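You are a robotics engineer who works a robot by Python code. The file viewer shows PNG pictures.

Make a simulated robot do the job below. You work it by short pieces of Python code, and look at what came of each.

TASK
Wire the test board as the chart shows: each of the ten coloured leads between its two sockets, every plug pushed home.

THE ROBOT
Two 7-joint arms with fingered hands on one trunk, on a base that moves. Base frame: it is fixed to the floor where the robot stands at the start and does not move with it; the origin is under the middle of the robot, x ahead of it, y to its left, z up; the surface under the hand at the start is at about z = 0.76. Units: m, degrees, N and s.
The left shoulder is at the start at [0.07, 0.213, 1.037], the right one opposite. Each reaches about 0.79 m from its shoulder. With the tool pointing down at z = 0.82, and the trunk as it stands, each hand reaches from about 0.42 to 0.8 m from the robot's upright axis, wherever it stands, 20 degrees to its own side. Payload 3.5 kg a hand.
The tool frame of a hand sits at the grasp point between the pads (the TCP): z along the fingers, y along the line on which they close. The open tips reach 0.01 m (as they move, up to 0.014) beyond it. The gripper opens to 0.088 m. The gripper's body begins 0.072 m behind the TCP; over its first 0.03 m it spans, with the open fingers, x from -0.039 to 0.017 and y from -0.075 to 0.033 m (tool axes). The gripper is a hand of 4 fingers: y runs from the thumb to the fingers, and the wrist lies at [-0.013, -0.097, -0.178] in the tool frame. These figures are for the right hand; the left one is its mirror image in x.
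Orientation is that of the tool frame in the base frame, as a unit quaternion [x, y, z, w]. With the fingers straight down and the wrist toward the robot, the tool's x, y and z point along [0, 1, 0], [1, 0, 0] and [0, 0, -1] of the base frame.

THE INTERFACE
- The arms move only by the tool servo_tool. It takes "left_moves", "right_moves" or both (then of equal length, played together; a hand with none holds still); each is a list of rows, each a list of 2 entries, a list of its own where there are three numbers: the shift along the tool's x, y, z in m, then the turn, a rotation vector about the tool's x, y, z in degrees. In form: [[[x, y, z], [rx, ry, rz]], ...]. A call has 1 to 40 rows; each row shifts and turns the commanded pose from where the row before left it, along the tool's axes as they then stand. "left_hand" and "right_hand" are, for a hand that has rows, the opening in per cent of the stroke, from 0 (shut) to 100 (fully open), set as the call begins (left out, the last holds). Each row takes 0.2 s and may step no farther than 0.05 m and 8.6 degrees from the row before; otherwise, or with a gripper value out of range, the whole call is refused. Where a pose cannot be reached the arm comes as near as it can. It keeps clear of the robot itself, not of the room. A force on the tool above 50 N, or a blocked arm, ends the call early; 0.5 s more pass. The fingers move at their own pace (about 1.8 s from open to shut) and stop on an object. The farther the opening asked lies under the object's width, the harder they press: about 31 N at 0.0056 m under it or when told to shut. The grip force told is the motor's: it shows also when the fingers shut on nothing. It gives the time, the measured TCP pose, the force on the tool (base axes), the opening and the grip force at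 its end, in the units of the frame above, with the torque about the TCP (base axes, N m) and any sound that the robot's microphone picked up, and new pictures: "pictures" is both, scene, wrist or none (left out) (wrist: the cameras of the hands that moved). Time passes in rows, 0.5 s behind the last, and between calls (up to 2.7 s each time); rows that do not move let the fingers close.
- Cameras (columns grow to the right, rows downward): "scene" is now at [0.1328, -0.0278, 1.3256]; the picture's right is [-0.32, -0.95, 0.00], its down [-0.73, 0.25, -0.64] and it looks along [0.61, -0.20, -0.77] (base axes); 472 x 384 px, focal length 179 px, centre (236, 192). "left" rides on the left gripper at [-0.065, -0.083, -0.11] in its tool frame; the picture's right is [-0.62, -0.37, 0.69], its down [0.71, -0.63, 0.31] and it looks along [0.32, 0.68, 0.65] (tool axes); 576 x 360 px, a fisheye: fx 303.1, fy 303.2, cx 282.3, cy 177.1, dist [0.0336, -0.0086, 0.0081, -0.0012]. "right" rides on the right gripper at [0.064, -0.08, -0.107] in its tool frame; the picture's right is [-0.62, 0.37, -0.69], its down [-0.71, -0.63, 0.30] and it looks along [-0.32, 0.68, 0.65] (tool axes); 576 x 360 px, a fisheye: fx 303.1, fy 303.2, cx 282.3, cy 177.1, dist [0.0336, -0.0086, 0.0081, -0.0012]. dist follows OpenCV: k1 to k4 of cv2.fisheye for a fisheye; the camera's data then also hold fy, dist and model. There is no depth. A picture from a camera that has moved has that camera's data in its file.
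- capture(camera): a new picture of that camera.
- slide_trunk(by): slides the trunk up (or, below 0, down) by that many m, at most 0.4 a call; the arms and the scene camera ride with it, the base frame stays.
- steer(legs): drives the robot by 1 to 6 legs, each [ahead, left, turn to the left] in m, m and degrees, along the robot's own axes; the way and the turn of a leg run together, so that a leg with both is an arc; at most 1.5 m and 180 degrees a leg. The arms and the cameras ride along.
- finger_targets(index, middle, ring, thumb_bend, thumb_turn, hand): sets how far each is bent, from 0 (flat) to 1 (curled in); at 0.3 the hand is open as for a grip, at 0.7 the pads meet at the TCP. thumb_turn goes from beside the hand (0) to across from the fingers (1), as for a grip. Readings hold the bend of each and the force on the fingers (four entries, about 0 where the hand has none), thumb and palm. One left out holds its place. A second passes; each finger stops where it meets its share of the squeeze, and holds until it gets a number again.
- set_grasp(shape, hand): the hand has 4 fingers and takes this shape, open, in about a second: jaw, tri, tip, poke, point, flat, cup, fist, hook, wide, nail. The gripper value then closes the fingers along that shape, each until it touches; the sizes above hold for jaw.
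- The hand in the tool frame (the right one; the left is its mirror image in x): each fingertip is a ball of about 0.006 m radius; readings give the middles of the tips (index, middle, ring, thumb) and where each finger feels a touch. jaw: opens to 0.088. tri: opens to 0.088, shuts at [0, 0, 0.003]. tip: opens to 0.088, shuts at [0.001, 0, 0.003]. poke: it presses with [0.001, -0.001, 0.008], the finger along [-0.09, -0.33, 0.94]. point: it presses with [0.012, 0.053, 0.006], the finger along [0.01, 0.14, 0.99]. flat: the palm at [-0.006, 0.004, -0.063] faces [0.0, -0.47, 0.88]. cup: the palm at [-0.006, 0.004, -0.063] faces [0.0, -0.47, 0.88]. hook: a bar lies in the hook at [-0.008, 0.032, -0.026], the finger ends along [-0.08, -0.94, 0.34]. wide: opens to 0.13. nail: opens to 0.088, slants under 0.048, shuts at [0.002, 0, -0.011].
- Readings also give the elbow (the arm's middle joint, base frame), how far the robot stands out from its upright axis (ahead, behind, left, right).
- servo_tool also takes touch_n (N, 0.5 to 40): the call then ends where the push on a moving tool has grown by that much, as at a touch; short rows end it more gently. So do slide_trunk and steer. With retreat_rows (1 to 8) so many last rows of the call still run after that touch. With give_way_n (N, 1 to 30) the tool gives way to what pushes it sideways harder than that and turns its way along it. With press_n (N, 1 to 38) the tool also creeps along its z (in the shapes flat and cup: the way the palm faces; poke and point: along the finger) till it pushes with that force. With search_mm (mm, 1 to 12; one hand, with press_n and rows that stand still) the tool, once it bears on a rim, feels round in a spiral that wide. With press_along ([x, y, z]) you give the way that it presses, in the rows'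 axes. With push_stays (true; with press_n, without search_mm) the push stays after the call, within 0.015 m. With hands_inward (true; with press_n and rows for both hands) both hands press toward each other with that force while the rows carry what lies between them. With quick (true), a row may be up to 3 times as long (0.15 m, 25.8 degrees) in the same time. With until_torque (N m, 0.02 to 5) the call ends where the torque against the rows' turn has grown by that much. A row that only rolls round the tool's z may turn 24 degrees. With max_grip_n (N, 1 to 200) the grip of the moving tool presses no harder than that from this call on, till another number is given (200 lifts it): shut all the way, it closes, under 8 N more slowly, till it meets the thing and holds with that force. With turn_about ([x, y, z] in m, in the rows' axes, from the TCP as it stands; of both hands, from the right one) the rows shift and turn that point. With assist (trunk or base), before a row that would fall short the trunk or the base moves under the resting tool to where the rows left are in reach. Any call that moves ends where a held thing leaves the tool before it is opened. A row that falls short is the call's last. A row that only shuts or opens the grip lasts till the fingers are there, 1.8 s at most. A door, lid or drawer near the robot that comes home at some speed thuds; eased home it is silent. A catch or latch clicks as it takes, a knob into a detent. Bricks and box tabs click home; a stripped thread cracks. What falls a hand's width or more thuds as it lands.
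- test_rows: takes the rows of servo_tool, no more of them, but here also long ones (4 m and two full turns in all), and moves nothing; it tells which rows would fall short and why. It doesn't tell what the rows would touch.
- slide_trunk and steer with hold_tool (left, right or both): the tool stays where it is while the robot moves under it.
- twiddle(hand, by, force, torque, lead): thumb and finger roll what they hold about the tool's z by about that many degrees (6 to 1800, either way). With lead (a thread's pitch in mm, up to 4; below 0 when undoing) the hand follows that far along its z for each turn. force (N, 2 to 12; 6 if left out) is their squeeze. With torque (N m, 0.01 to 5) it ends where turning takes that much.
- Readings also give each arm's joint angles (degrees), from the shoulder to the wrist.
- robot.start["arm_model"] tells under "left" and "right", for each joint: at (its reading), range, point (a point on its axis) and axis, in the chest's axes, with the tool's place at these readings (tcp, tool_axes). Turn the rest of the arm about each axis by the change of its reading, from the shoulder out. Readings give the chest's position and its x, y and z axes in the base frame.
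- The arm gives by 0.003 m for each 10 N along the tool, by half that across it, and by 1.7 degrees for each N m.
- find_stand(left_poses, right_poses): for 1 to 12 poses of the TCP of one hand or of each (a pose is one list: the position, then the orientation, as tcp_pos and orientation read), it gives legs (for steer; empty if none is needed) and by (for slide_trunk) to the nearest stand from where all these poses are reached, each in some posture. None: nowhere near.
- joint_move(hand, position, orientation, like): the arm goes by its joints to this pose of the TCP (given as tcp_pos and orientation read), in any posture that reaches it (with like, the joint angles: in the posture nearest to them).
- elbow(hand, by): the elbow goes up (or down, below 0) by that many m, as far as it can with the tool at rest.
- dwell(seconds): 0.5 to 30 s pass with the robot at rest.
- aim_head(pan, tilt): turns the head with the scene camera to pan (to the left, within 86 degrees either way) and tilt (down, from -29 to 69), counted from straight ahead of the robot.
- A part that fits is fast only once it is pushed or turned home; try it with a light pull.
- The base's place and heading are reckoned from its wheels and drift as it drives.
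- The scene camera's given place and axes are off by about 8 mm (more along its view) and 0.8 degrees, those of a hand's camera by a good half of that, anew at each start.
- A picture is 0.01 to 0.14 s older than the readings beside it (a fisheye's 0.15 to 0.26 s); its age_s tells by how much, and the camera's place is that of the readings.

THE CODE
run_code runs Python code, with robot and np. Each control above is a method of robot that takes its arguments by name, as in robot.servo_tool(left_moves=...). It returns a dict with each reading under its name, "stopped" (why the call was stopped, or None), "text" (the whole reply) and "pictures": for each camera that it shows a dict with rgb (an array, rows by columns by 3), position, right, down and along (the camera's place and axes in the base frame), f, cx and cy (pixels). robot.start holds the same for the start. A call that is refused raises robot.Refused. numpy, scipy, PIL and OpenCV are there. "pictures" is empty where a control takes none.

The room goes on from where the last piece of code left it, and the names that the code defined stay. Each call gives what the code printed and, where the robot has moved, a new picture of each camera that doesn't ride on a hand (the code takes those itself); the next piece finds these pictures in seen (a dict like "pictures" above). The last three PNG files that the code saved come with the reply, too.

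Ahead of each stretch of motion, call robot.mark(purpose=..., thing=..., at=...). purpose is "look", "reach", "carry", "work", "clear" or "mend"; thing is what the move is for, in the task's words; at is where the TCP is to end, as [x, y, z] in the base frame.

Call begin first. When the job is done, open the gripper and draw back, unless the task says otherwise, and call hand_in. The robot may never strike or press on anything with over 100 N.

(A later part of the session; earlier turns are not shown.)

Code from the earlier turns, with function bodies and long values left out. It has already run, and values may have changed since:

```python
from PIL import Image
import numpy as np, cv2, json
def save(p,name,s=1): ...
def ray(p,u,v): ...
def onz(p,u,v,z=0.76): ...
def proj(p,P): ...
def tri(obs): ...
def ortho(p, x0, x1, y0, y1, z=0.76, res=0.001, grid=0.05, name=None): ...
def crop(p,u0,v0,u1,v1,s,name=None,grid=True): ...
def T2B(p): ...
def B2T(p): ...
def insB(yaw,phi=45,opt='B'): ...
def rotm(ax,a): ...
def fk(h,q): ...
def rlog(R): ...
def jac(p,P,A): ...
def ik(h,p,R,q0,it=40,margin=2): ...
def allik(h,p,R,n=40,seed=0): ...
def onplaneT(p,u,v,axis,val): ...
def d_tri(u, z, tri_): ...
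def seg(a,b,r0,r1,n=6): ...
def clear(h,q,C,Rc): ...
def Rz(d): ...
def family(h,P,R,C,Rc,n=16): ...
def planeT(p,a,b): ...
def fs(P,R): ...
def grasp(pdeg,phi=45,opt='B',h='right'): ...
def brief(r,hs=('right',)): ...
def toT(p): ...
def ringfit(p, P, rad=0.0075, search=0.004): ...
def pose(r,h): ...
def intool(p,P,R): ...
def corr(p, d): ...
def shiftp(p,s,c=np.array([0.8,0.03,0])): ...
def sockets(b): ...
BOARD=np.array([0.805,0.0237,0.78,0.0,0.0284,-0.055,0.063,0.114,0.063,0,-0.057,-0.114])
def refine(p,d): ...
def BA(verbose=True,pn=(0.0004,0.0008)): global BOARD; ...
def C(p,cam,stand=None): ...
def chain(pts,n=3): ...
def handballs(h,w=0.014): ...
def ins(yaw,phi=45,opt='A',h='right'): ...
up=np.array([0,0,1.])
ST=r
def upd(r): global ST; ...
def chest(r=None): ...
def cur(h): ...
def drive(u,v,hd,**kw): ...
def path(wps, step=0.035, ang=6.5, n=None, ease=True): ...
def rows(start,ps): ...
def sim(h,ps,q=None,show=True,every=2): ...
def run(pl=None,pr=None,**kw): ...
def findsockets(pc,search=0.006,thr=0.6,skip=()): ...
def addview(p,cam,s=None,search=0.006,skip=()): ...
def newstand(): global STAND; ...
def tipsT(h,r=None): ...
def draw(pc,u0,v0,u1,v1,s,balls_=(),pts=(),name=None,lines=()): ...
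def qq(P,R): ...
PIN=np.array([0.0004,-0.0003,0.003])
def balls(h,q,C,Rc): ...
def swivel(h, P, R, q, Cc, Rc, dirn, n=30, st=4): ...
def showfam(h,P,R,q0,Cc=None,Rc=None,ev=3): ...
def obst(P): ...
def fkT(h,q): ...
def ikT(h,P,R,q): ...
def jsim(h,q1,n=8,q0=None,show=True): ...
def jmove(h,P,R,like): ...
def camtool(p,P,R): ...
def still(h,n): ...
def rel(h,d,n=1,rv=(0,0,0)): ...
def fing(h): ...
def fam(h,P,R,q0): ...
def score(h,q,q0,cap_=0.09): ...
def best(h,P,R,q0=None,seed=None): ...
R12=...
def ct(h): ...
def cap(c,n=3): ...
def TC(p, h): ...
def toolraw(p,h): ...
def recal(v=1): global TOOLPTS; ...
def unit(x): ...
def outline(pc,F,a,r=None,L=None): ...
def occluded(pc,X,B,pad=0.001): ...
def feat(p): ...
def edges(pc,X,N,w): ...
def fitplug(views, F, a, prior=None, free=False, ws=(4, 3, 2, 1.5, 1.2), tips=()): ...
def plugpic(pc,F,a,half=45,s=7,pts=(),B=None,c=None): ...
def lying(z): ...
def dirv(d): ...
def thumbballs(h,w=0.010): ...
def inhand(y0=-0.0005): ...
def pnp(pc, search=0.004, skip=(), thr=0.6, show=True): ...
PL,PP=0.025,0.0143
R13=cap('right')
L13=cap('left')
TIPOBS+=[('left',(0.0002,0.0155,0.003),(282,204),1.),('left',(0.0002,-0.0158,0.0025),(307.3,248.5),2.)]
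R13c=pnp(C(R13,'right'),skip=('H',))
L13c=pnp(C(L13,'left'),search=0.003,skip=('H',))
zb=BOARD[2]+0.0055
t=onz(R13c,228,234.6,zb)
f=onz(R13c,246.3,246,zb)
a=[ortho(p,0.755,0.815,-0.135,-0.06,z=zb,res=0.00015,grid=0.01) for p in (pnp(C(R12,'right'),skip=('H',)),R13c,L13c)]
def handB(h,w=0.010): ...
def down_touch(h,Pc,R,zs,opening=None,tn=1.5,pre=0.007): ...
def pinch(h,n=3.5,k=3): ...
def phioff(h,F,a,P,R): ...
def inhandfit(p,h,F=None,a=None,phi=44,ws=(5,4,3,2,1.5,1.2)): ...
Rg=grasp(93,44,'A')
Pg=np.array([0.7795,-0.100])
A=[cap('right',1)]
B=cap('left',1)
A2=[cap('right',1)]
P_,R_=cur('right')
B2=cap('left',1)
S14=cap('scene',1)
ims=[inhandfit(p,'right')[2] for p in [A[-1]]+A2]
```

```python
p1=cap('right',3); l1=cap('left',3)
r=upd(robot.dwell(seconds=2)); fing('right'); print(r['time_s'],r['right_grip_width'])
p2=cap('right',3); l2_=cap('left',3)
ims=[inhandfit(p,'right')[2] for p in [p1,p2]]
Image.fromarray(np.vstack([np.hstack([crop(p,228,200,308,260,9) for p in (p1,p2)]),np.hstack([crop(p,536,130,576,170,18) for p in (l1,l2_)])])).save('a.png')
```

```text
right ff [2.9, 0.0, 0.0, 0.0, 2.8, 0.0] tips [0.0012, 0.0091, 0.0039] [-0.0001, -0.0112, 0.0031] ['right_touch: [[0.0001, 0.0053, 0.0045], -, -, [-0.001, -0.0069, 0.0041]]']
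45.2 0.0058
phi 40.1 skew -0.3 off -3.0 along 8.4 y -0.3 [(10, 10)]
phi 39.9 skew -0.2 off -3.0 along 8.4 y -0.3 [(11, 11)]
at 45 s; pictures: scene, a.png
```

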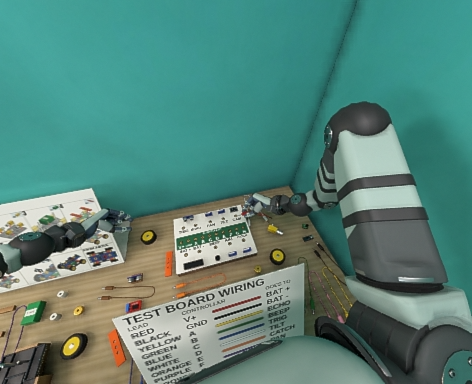

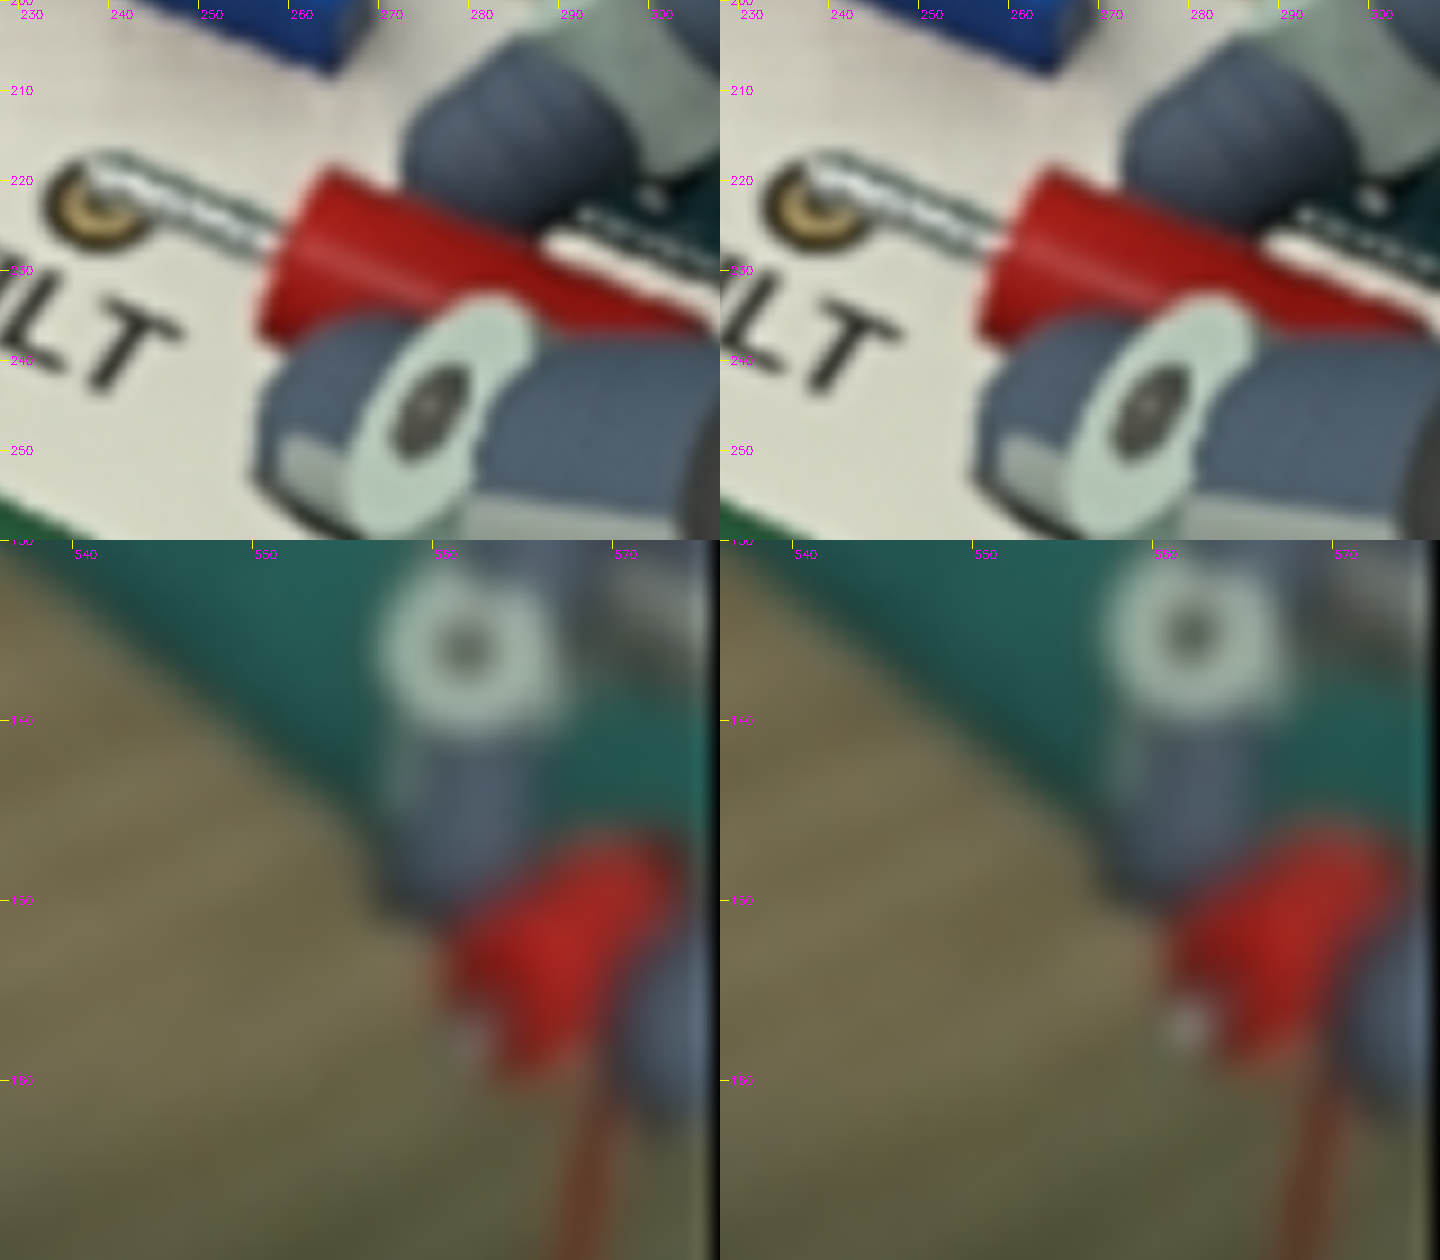

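```python
P_,R_=cur('right')
ps=path([cur('right'),(np.array([0.80,-0.12,1.0]),R_),(np.array([0.81,-0.12,1.07]),R_)],step=0.02)
Q=sim('right',ps,show=False)
robot.mark(purpose='carry',thing='red lead',at=list(T2B(ps[-1][0])))
r=run(pr=ps,max_grip_n=4.5); fing('right')
p3=cap('right'); l3=cap('left'); S15=cap('scene',4)
Image.fromarray(np.hstack([inhandfit(p3,'right')[2],crop(p3,228,200,308,260,6)])).save('a.png')
crop(S15,200,140,320,270,7,'b.png'); crop(l3,400,0,576,240,4,'c.png')
```

```text
right clear {'chart': 0.123, 'sheet': 0.473, 'rwall': 0.08, 'bwall': 0.145} end q [146.   7. -31. 116. -61.   1.   7.]
t 47.7 stopped stopped in row 10 (right hand): the held thing left the tool; the commanded pose is now the measured one base [0.2982, -0.0469, -12.1] chest [0.3006, -0.0481, 1.1776]
right T [ 0.8093 -0.1239  1.0639] F [-0.2, -0.5, 0.1] w 0.0 gf 0.3 q [144.9, 6.8, -32.1, 116.8, -62.6, 1.4, 5.5] elbT [ 0.577 -0.21   1.401]
  err right [-0.7 -3.9 -6.1] [ 0.1  0.1 -0. ]
right ff [0.1, 0.0, 0.0, 0.1, 0.0, 0.0] tips [0.0019, 0.0038, 0.0043] [0.0008, -0.0064, 0.0029] []
phi 47.3 skew 0.0 off 0.1 along 13.3 y -0.3 [(7, 7)]
at 49 s; pictures: scene, a.png, b.png, c.png
```

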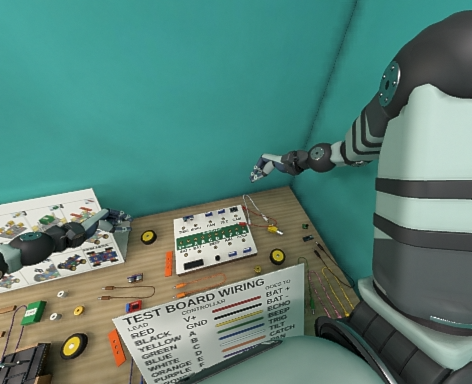

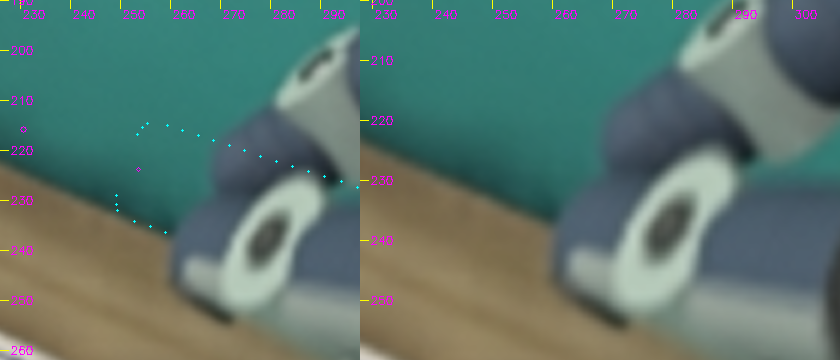

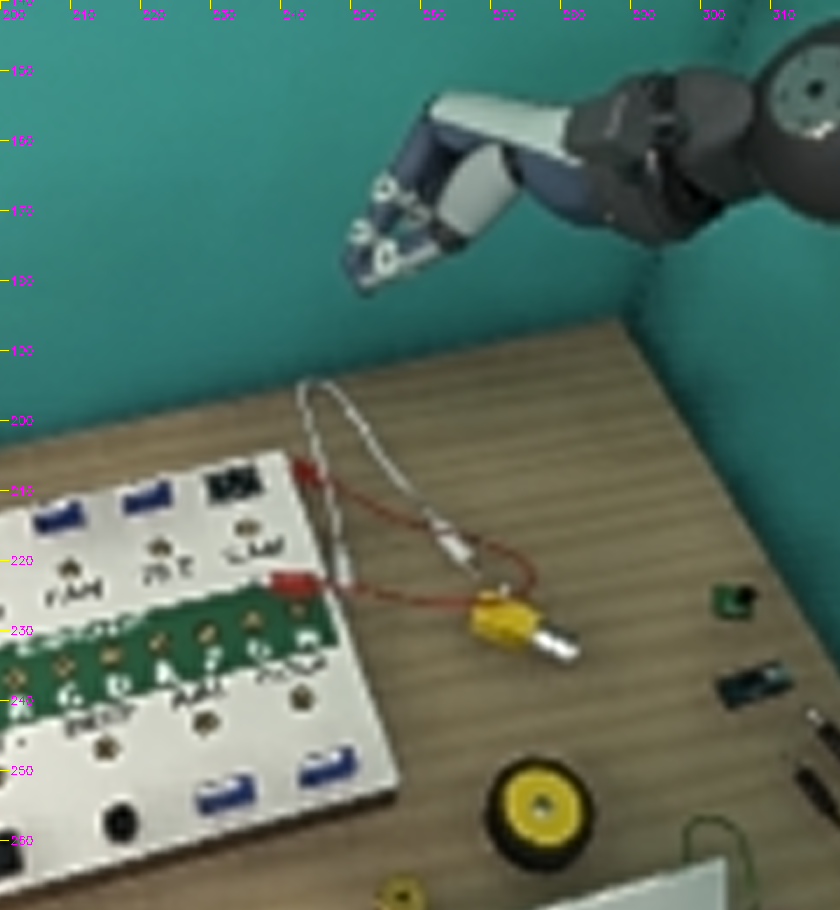

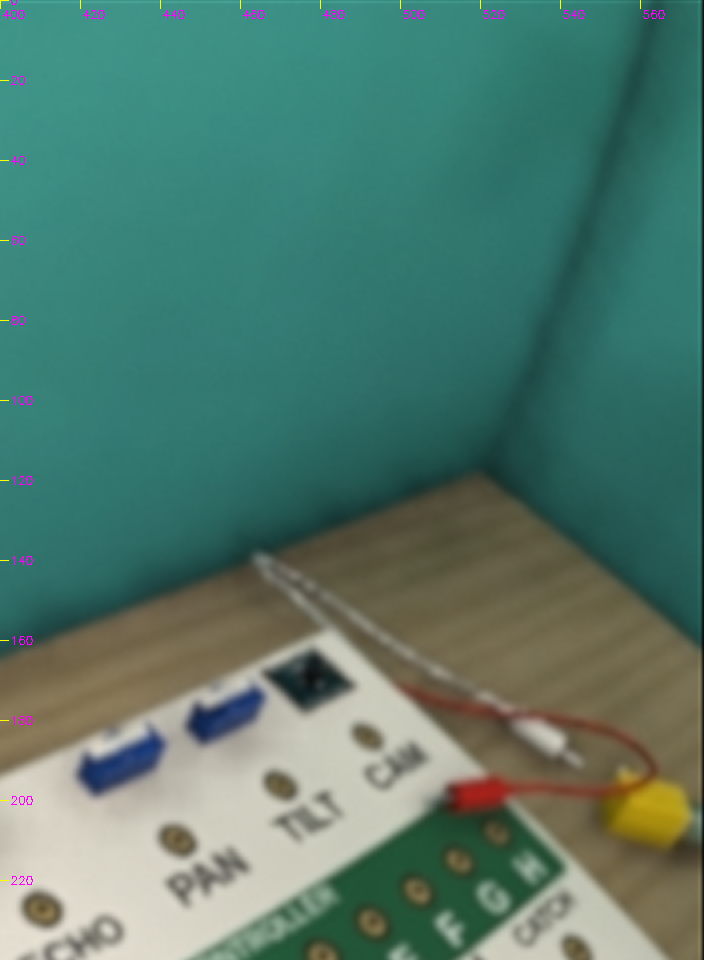

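```python
print('\n'.join(l for l in r['text'].split('\n') if not l.startswith('left'))[-500:])
p3=cap('right',6); save(p3,'a.png',2)
S15=cap('scene',10)
crop(S15,225,185,290,240,16,'b.png')
ortho(C(p3,'right'),0.74,1.0,-0.3,-0.05,z=0.765,res=0.0003,grid=0.02,name='c.png')
```

```text
, 1.401]
right joints allow a turn about the tool's z of: [250.0, -100.0]
trunk travel left (down, up): [-0.74, 0.1]
robot x, y, heading: [0.2982, -0.0469, -12.1]
stands out: [0.556, 0.265, 0.541, 0.424]
chest position: [0.3006, -0.0481, 1.1776]
chest axes: [[0.9782, -0.2076, -0.0031], [0.2076, 0.9782, -0.0003], [0.0031, -0.0004, 1.0]]
head pan, tilt: [-18.7, 50.1]
heard: thud
stops so far: 1
stopped in row 10 (right hand): the held thing left the tool; the commanded pose is now the measured one
at 50 s; pictures: a.png, b.png, c.png
```

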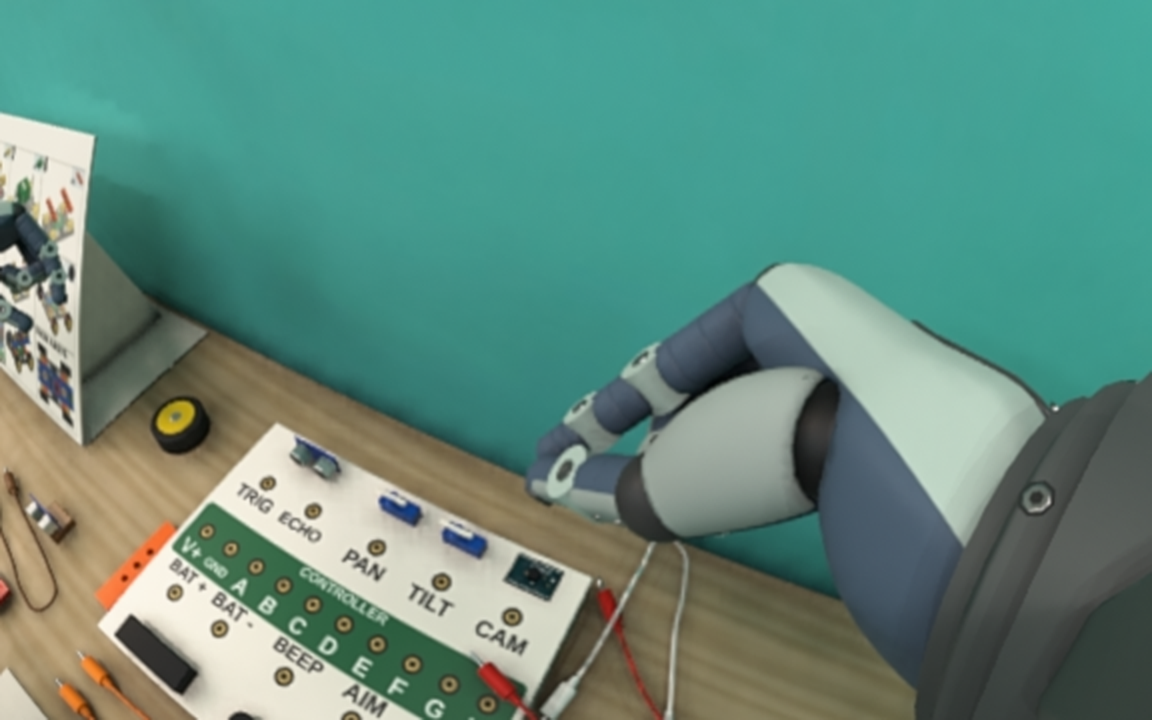

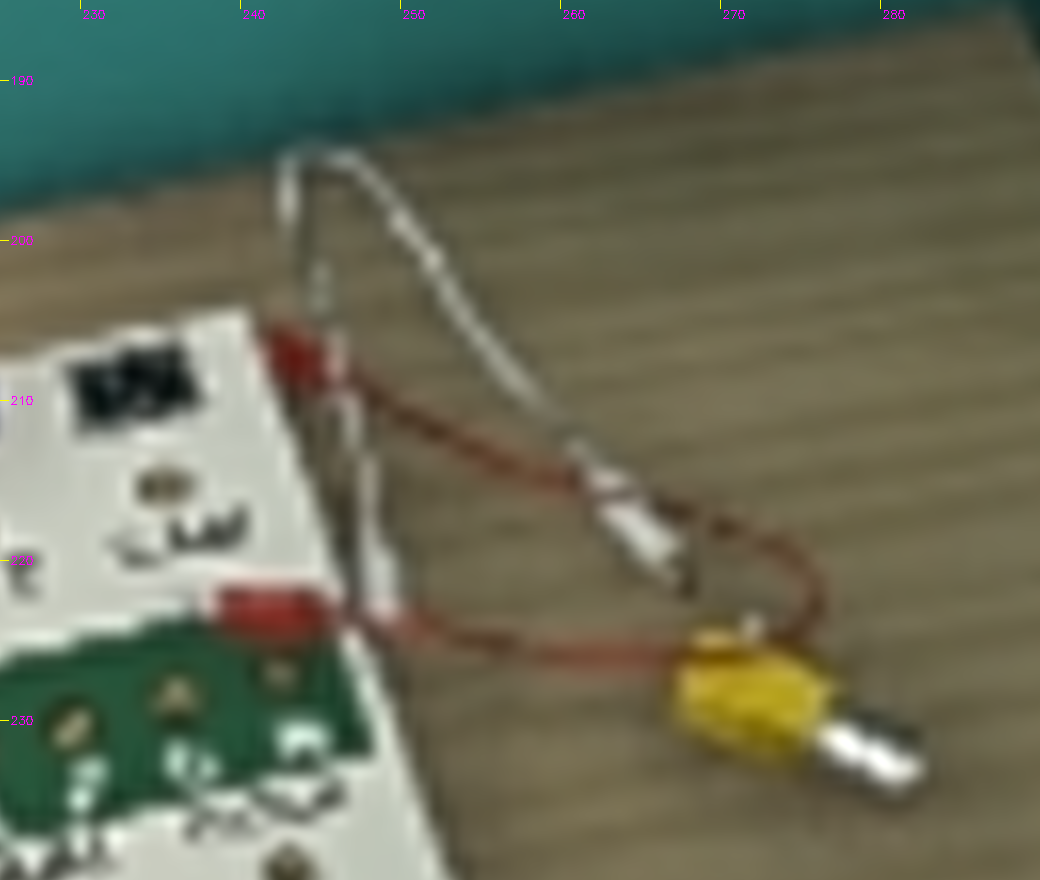

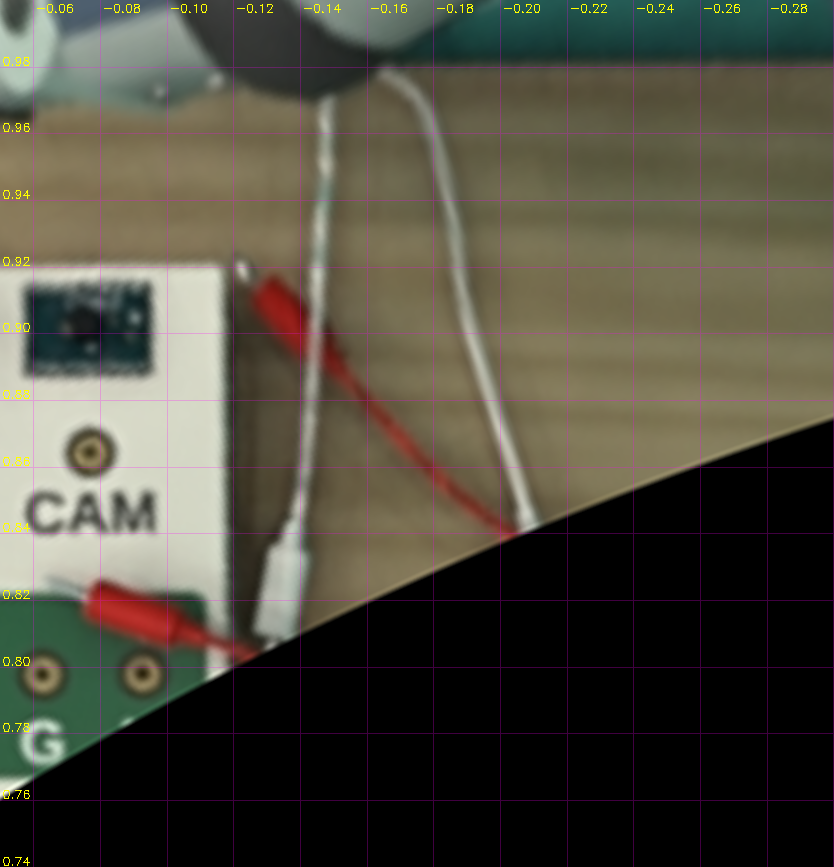

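```python
p3c=pnp(C(p3,'right'),skip=('H',)); zb=BOARD[2]+0.0055
t=onz(p3c,237,326.5,zb); f=onz(p3c,241.5,333,zb); rr=onz(p3c,256,347.5,zb); a=unit(f-rr)
F,a,q=fitplug([(p3c,None)],f,a,lying(zb),ws=(3,2,1.5,1.2)); yaw=np.degrees(np.arctan2(a[1],a[0])); print(F,yaw,q)
Image.fromarray(plugpic(p3c,F,a,30,7)).save('a.png')
Pg=F-0.0125*a; Rg=grasp(yaw,42,'A'); PINN=np.array([0.0015,0,-0.006]); Tg=Pg-Rg@PINN
robot.mark(purpose='mend',thing='red lead',at=list(T2B(Tg)))
upd(robot.set_grasp(shape='nail',hand='right'))
pr=path([cur('right'),(Tg+0.09*up,Rg),(Tg+0.04*up,Rg)]); Q=sim('right',pr,show=False)
r=run(pr=pr,right_hand=25); print(r['right_fingertips'],r['right_bend'])
R16=cap('right');L16=cap('left'); crop(R16,200,150,380,300,6,'b.png'); crop(L16,500,130,576,230,9,'c.png')
```

```text
pnp 15 rms 0.04 [-0.2 -0.2 -0.4] [-0.   -0.   -0.05]
[ 0.81172406 -0.08412132  0.79938909] 71.65650893285033 [(29, 29)]
right clear {'chart': 0.082, 'sheet': 0.457, 'rwall': 0.089, 'bwall': 0.148} end q [106.   5. -14. 112. -49.  49.   8.]
t 53.1 stopped None base [0.2982, -0.0469, -12.1] chest [0.2994, -0.048, 1.1767]
right T [ 0.8089 -0.0925  0.8328] F [-0.5, 0.5, -0.3] w 0.0232 gf 0.1 q [106.7, 5.0, -13.3, 113.1, -48.9, 49.6, 7.6] elbT [ 0.675 -0.184  1.236]
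  err right [ 0.2  0.7 -1.1] [0.1 0.1 0.1]
[[0.0016, 0.0162, -0.0102], [-0.0077, -0.0024, -0.0387], [-0.0212, -0.0065, -0.0457], [0.0016, -0.0187, -0.0111]] [0.71, 0.93, 0.95, 0.5, 1.0]
at 53 s; pictures: scene, a.png, b.png, c.png
```

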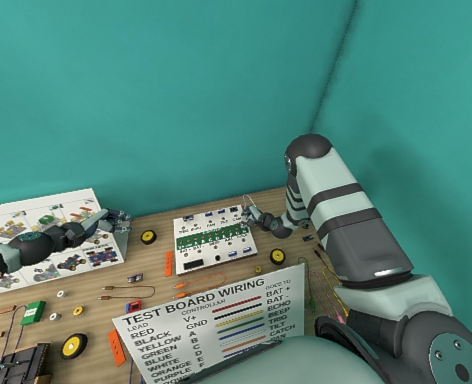

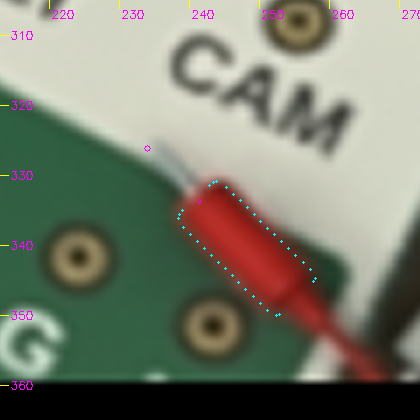

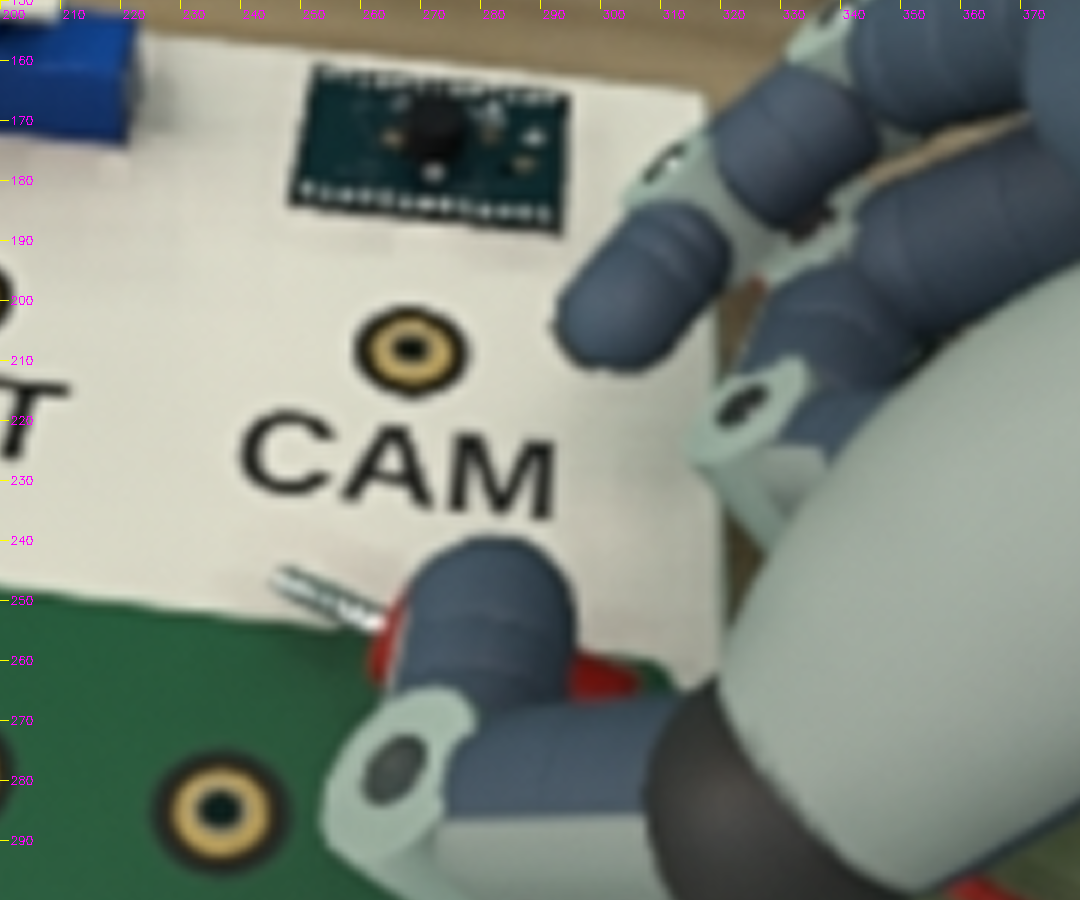

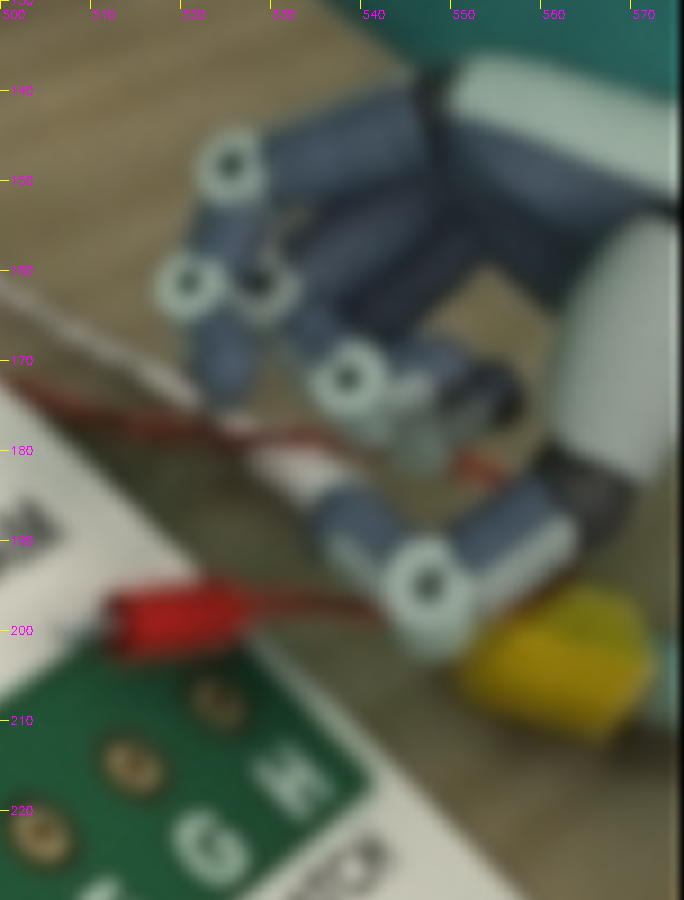

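```python
PINN=np.array([0.0016,-0.001,-0.0105])
R16c=pnp(C(R16,'right'),skip=('H',)); t=onz(R16c,245.5,245.8,zb); print('tip',t,F+PP*a)
Pg=F-0.012*a+(t-(F+PP*a))*np.array([1,1,0])
T=np.array([Pg[0],Pg[1],BOARD[2]+0.0075])-Rg@PINN
ps=path([cur('right'),(T+0.007*up,Rg)],step=0.01)+path([(T+0.007*up,Rg),(T-0.007*up,Rg)],step=0.002,ease=False)
r=run(pr=ps,touch_n=3); fing('right'); print(np.round(tipsT('right'),4),r['right_touch'] if 'right_touch' in r else '')
A=[cap('right')];B=[cap('left')]
dn=[float(x) for x in cur('right')[1].T@(-up)]
r=run(pr=still('right',5),right_hand=0,max_grip_n=5,press_n=3,press_along=dn); fing('right'); print(np.round(tipsT('right'),4))
A.append(cap('right'));B.append(cap('left'))
r=run(pr=rel('right',(0,0,0.024),3)); fing('right')
A.append(cap('right'));B.append(cap('left'))
Image.fromarray(np.vstack([np.hstack([crop(p,230,185,330,285,5) for p in A]),np.hstack([crop(p,500,170,550,220,10) for p in B])])).save('a.png')
```

```text
pnp 13 rms 0.04 [-1.2 -0.5  0.1] [ 0.   -0.07  0.07]
tip [ 0.81755277 -0.07082948  0.79938988] [ 0.81622445 -0.07054795  0.79938963]
t 56.2 stopped stopped in row 11 (right hand): the force on the tool changed by as much as was asked; the commanded pose now lies on the row's line, as far along as the tool got base [0.2982, -0.0469, -12.1] chest [0.2997, -0.048, 1.1767]
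right T [ 0.8113 -0.0914  0.7933] F [0.0, -0.8, 0.6] w 0.022 gf 0.2 q [99.4, 5.6, -11.5, 106.1, -47.3, 50.7, 8.7] elbT [ 0.678 -0.186  1.195]
  err right [-0.8 -0.9  7.8] [-0.   0.1  0.1]
right ff [0.0, 0.1, 0.0, 0.1, 0.0, 0.0] tips [0.002, 0.0172, -0.0106] [0.0013, -0.0178, -0.0123] []
[[ 0.8259 -0.1021  0.8025]
 [ 0.7991 -0.1207  0.8169]
 [ 0.7904 -0.1341  0.8139]
 [ 0.7921 -0.0928  0.8033]] 
t 59.2 stopped None base [0.2982, -0.0469, -12.1] chest [0.2991, -0.0477, 1.1767]
right T [ 0.8112 -0.0915  0.7929] F [-0.1, 0.6, 1.7] w 0.0045 gf 5.0 q [99.2, 5.7, -11.5, 105.9, -47.3, 50.6, 8.7] elbT [ 0.679 -0.189  1.196]
  err right [-0.1 -0.  -0.4] [0. 0. 0.]
right ff [10.1, 0.0, 0.0, 0.0, 7.9, 0.1] tips [0.0024, 0.0045, -0.0102] [0.0031, -0.0131, -0.0114] ['right_touch: [[0.0021, 0.0029, -0.0092], -, -, [0.0031, -0.0104, -0.0124]]']
[[ 0.8139 -0.0977  0.8021]
 [ 0.7977 -0.1265  0.8235]
 [ 0.7907 -0.1377  0.8177]
 [ 0.7971 -0.0924  0.8035]]
t 60.2 stopped None base [0.2983, -0.0469, -12.1] chest [0.2995, -0.0479, 1.1767]
right T [ 0.8119 -0.0909  0.8153] F [0.3, 0.3, 0.3] w 0.0043 gf 5.7 q [103.5, 5.5, -12.1, 109.8, -47.5, 49.9, 8.4] elbT [ 0.674 -0.189  1.218]
  err right [ 0.7  0.6 -1.6] [0. 0. 0.]
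right ff [7.0, 0.0, 0.0, 0.0, 7.0, 0.0] tips [0.0024, 0.0045, -0.0102] [0.0031, -0.0131, -0.0114] ['right_touch: [[0.0034, 0.002, -0.0099], -, -, [0.002, -0.0099, -0.0109]]']
at 60 s; pictures: scene, a.png
```

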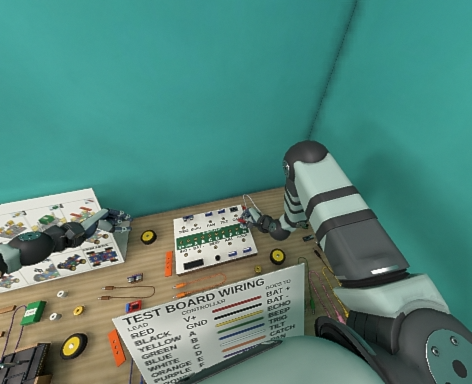

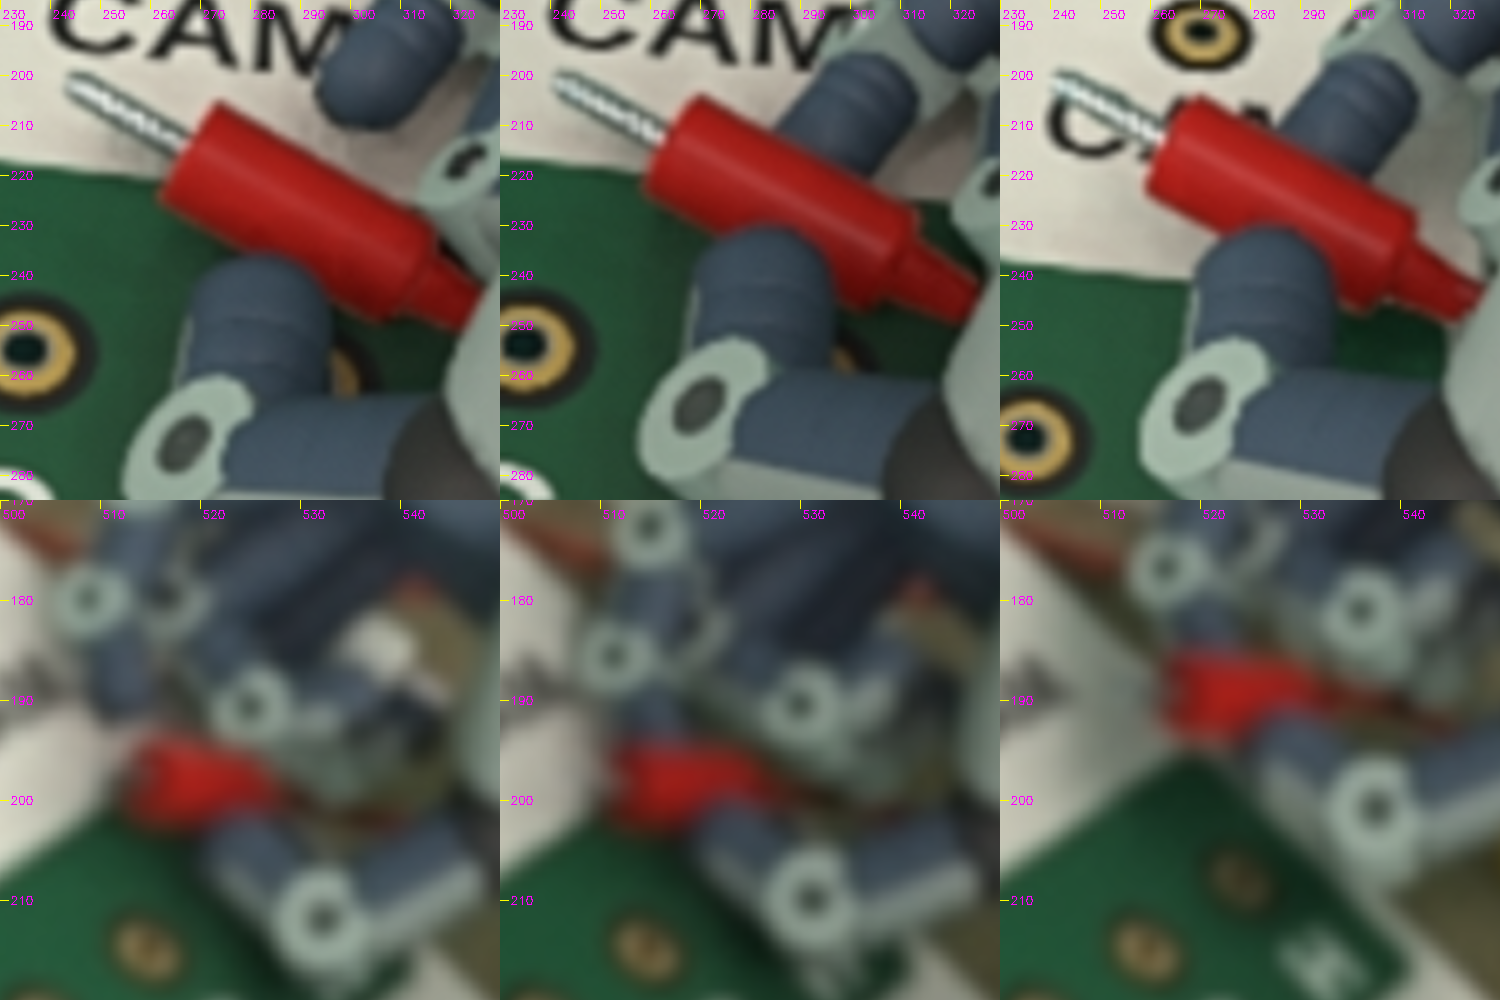

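```python
def nailballs(h):
    b=chain([(0.002,-0.016,-0.0112,0.0062),(0.002,-0.027,-0.012,0.0065),(0.002,-0.032,-0.013,0.009),(0.002,-0.030,-0.04,0.009),(0.002,-0.028,-0.06,0.014)],5)
    if h=='left': b[:,0]*=-1
    return b
def pinchc(h):
    t=np.array(ST[h+'_fingertips']); return (t[0]+t[3])/2
def nailfit(p,h,F=None,a=None,phi=42,ws=(5,4,3,2,1.5,1.2),c=None,show=True):
    global PIN
    s=1 if h=='right' else -1; a0=np.array([s*np.cos(np.radians(phi)),0,np.sin(np.radians(phi))]) if a is None else a
    c=(p['tips'][0]+p['tips'][3])/2 if c is None else c; b=nailballs(h); b[:,1]+=c[1]+0.004; pc=TC(p,h)
    F,a,q=fitplug([(pc,b)],c+0.012*a0 if F is None else F,a0,inhand(c[1]),ws=ws)
    f=F-c; n=unit([a[2],0,-a[0]])*(1 if a[0]>0 else -1); m=(np.degrees(np.arctan2(a[2],abs(a[0]))),np.degrees(np.arcsin(a[1])),f@n*1e3,f@a*1e3)
    if show: print('phi %.1f skew %.1f off %.1f along %.1f'%m,q)
    return F,a,plugpic(pc,F,a,45,4,B=b,c=proj(pc,c+0.004*a0)),m
c0=np.array([0.0027,-0.004,-0.0105])
Fh,ah,im,m0=nailfit(A[-1],'right',c=c0); ims=[im]
robot.mark(purpose='carry',thing='red lead',at=list(T2B([0.81,-0.12,1.07])))
for k in range(4):
    r=upd(robot.servo_tool(right_moves=rows(cur('right'),rel('right',(0,-0.004,0.045),3))))
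    print(np.round(cur('right')[0],3),r['stopped'],r['right_finger forces'],r['right_grip_width'],r['right_fingertips'][0],r['right_fingertips'][3])
    p=cap('right',2); Fh,ah,im,m=nailfit(p,'right',Fh,ah,c=c0); ims.append(im)
    if r['stopped'] or abs(m[0]-m0[0])>8 or abs(m[2]-m0[2])>1.2 or abs(m[3]-m0[3])>1.5: break
Image.fromarray(np.hstack(ims)).save('a.png'); l=cap('left'); crop(l,420,0,576,240,4,'b.png'); S17=cap('scene',4); crop(S17,200,140,320,270,6,'c.png')
```

```text
phi 31.6 skew 1.6 off 0.8 along 14.1 [(21, 21)]
[ 0.81  -0.095  0.861] None [6.9, 0.0, 0.1, 0.0, 7.0, 0.0] 0.0043 [0.0024, 0.0045, -0.0102] [0.0031, -0.0131, -0.0114]
phi 31.0 skew 2.4 off 0.9 along 13.9 [(20, 20)]
[ 0.81  -0.099  0.906] None [6.9, 0.0, 0.1, 0.0, 6.8, 0.0] 0.0043 [0.0024, 0.0045, -0.0102] [0.0031, -0.0131, -0.0114]
phi 31.5 skew 2.2 off 0.9 along 14.1 [(21, 21)]
[ 0.812 -0.103  0.951] None [7.0, 0.0, 0.0, 0.1, 6.8, 0.0] 0.0043 [0.0024, 0.0045, -0.0102] [0.0031, -0.0131, -0.0114]
phi 30.6 skew 3.1 off 0.9 along 14.0 [(21, 21)]
[ 0.808 -0.106  0.996] None [6.8, 0.1, 0.0, 0.0, 6.8, 0.0] 0.0043 [0.0024, 0.0045, -0.0102] [0.0031, -0.0131, -0.0114]
phi 33.1 skew 4.7 off 1.1 along 14.2 [(21, 21)]
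at 66 s; pictures: scene, a.png, b.png, c.png
```

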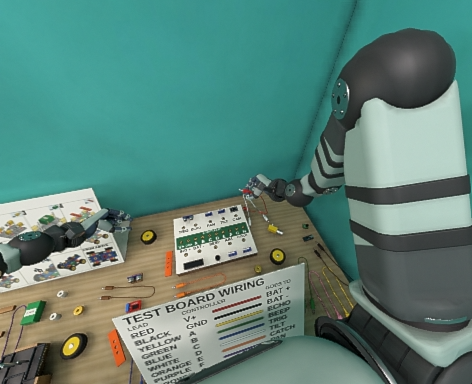

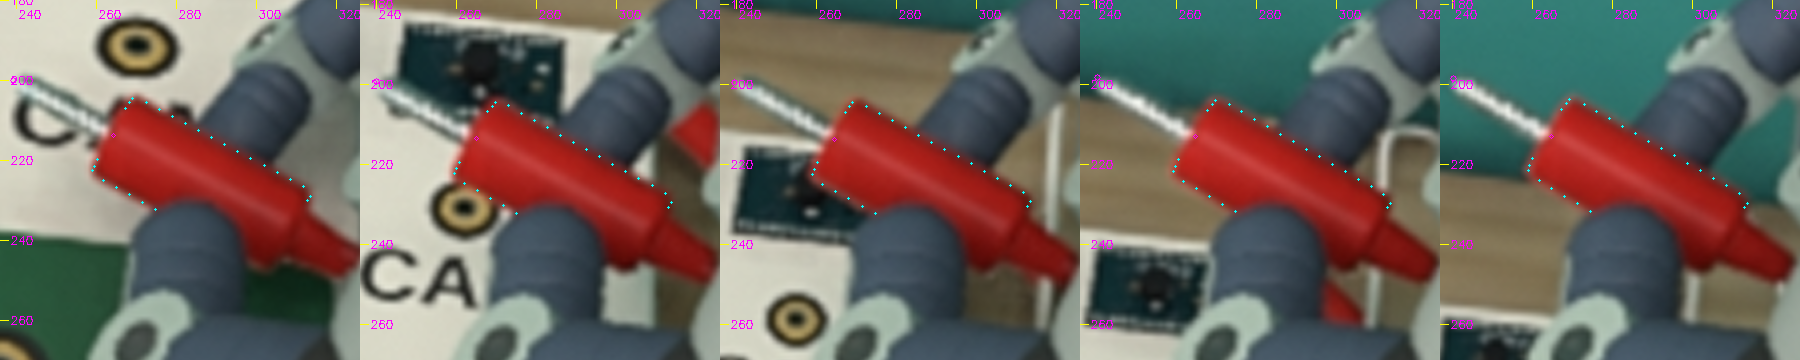

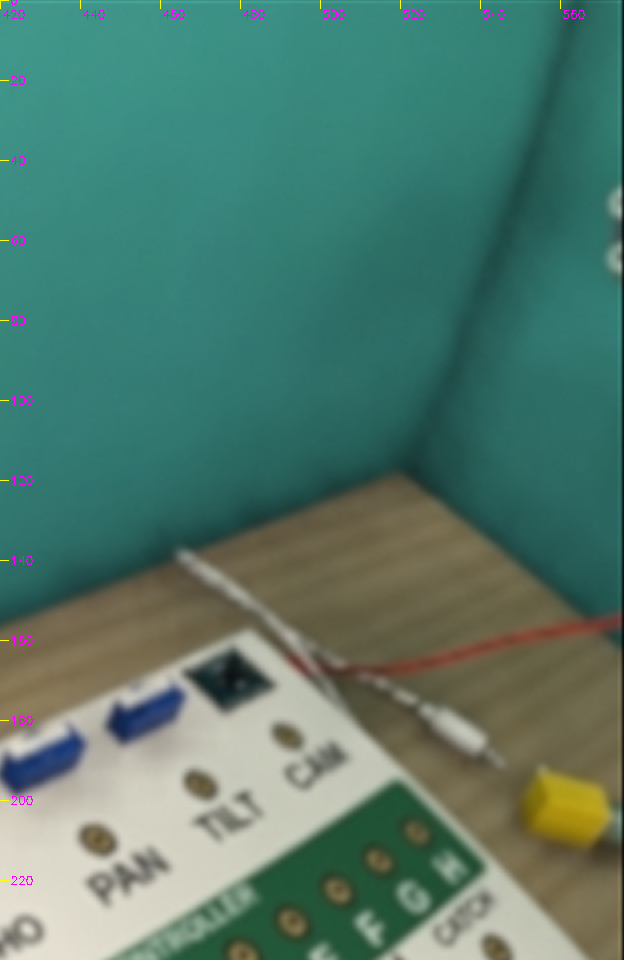

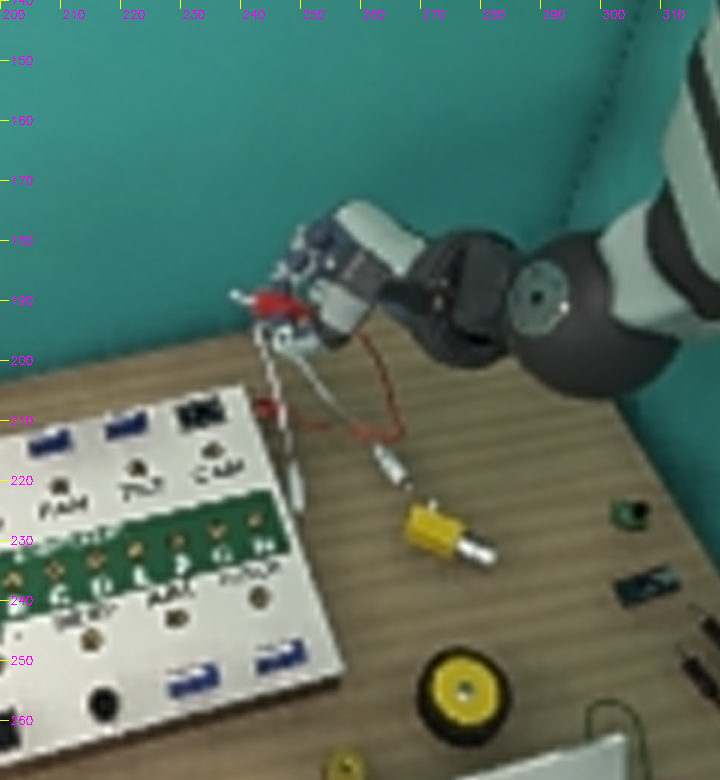

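```python
ps=rel('right',(0.01,0.0,0.12),6); Q=sim('right',ps,every=2)
ims=[];sc=[]
for k in range(2):
    r=upd(robot.servo_tool(right_moves=rows(cur('right'),rel('right',(0.005,0.0,0.055),3))))
    print(np.round(cur('right')[0],3),r['stopped'],r['right_finger forces'],r['right_contact_force'],r['right_grip_width'],r['right_joint angles'])
    p=cap('right',2); Fh,ah,im,m=nailfit(p,'right',Fh,ah,c=c0); ims.append(im); S17=cap('scene',4); sc.append(crop(S17,215,130,315,250,6))
    if r['stopped'] or abs(m[0]-m0[0])>8 or abs(m[2]-m0[2])>1.2 or abs(m[3]-m0[3])>1.5: break
Image.fromarray(np.hstack(ims)).save('a.png'); l=cap('left'); crop(l,420,0,576,240,4,'b.png'); Image.fromarray(np.hstack(sc)).save('c.png')
```

```text
0 [ 0.81  -0.106  1.016] [144.  -1. -22. 130. -44.  29.  20.] elb [ 0.58 -0.16  1.4 ] chart 0.136 
2 [ 0.813 -0.106  1.056] [151.  -4. -23. 130. -43.  23.  25.] elb [ 0.55 -0.15  1.42] chart 0.148 
4 [ 0.816 -0.106  1.096] [158.  -6. -24. 128. -42.  16.  30.] elb [ 0.52 -0.14  1.44] chart 0.148 
5 [ 0.818 -0.106  1.116] [160.  -7. -24. 127. -42.  12.  32.] elb [ 0.5  -0.14  1.45] bwall 0.147 
right clear {'chart': 0.136, 'sheet': 0.483, 'rwall': 0.155, 'bwall': 0.147} end q [160.  -7. -24. 127. -42.  12.  32.]
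[ 0.814 -0.107  1.05 ] None [6.8, 0.1, 0.1, 0.1, 6.8, 0.1] [-0.4, -0.3, -0.5] 0.0043 [151.0, -2.8, -23.0, 130.2, -42.9, 23.0, 23.3]
phi 30.4 skew 3.2 off 1.2 along 14.1 [(24, 24)]
[ 0.82  -0.108  1.107] None [6.3, 0.1, 0.0, 0.1, 6.3, 0.0] [0.6, 0.2, -0.6] 0.0038 [159.9, -5.8, -23.9, 127.6, -41.4, 13.1, 30.5]
phi 29.7 skew 0.4 off 0.0 along 14.3 [(25, 25)]
at 74 s; pictures: scene, a.png, b.png, c.png
```

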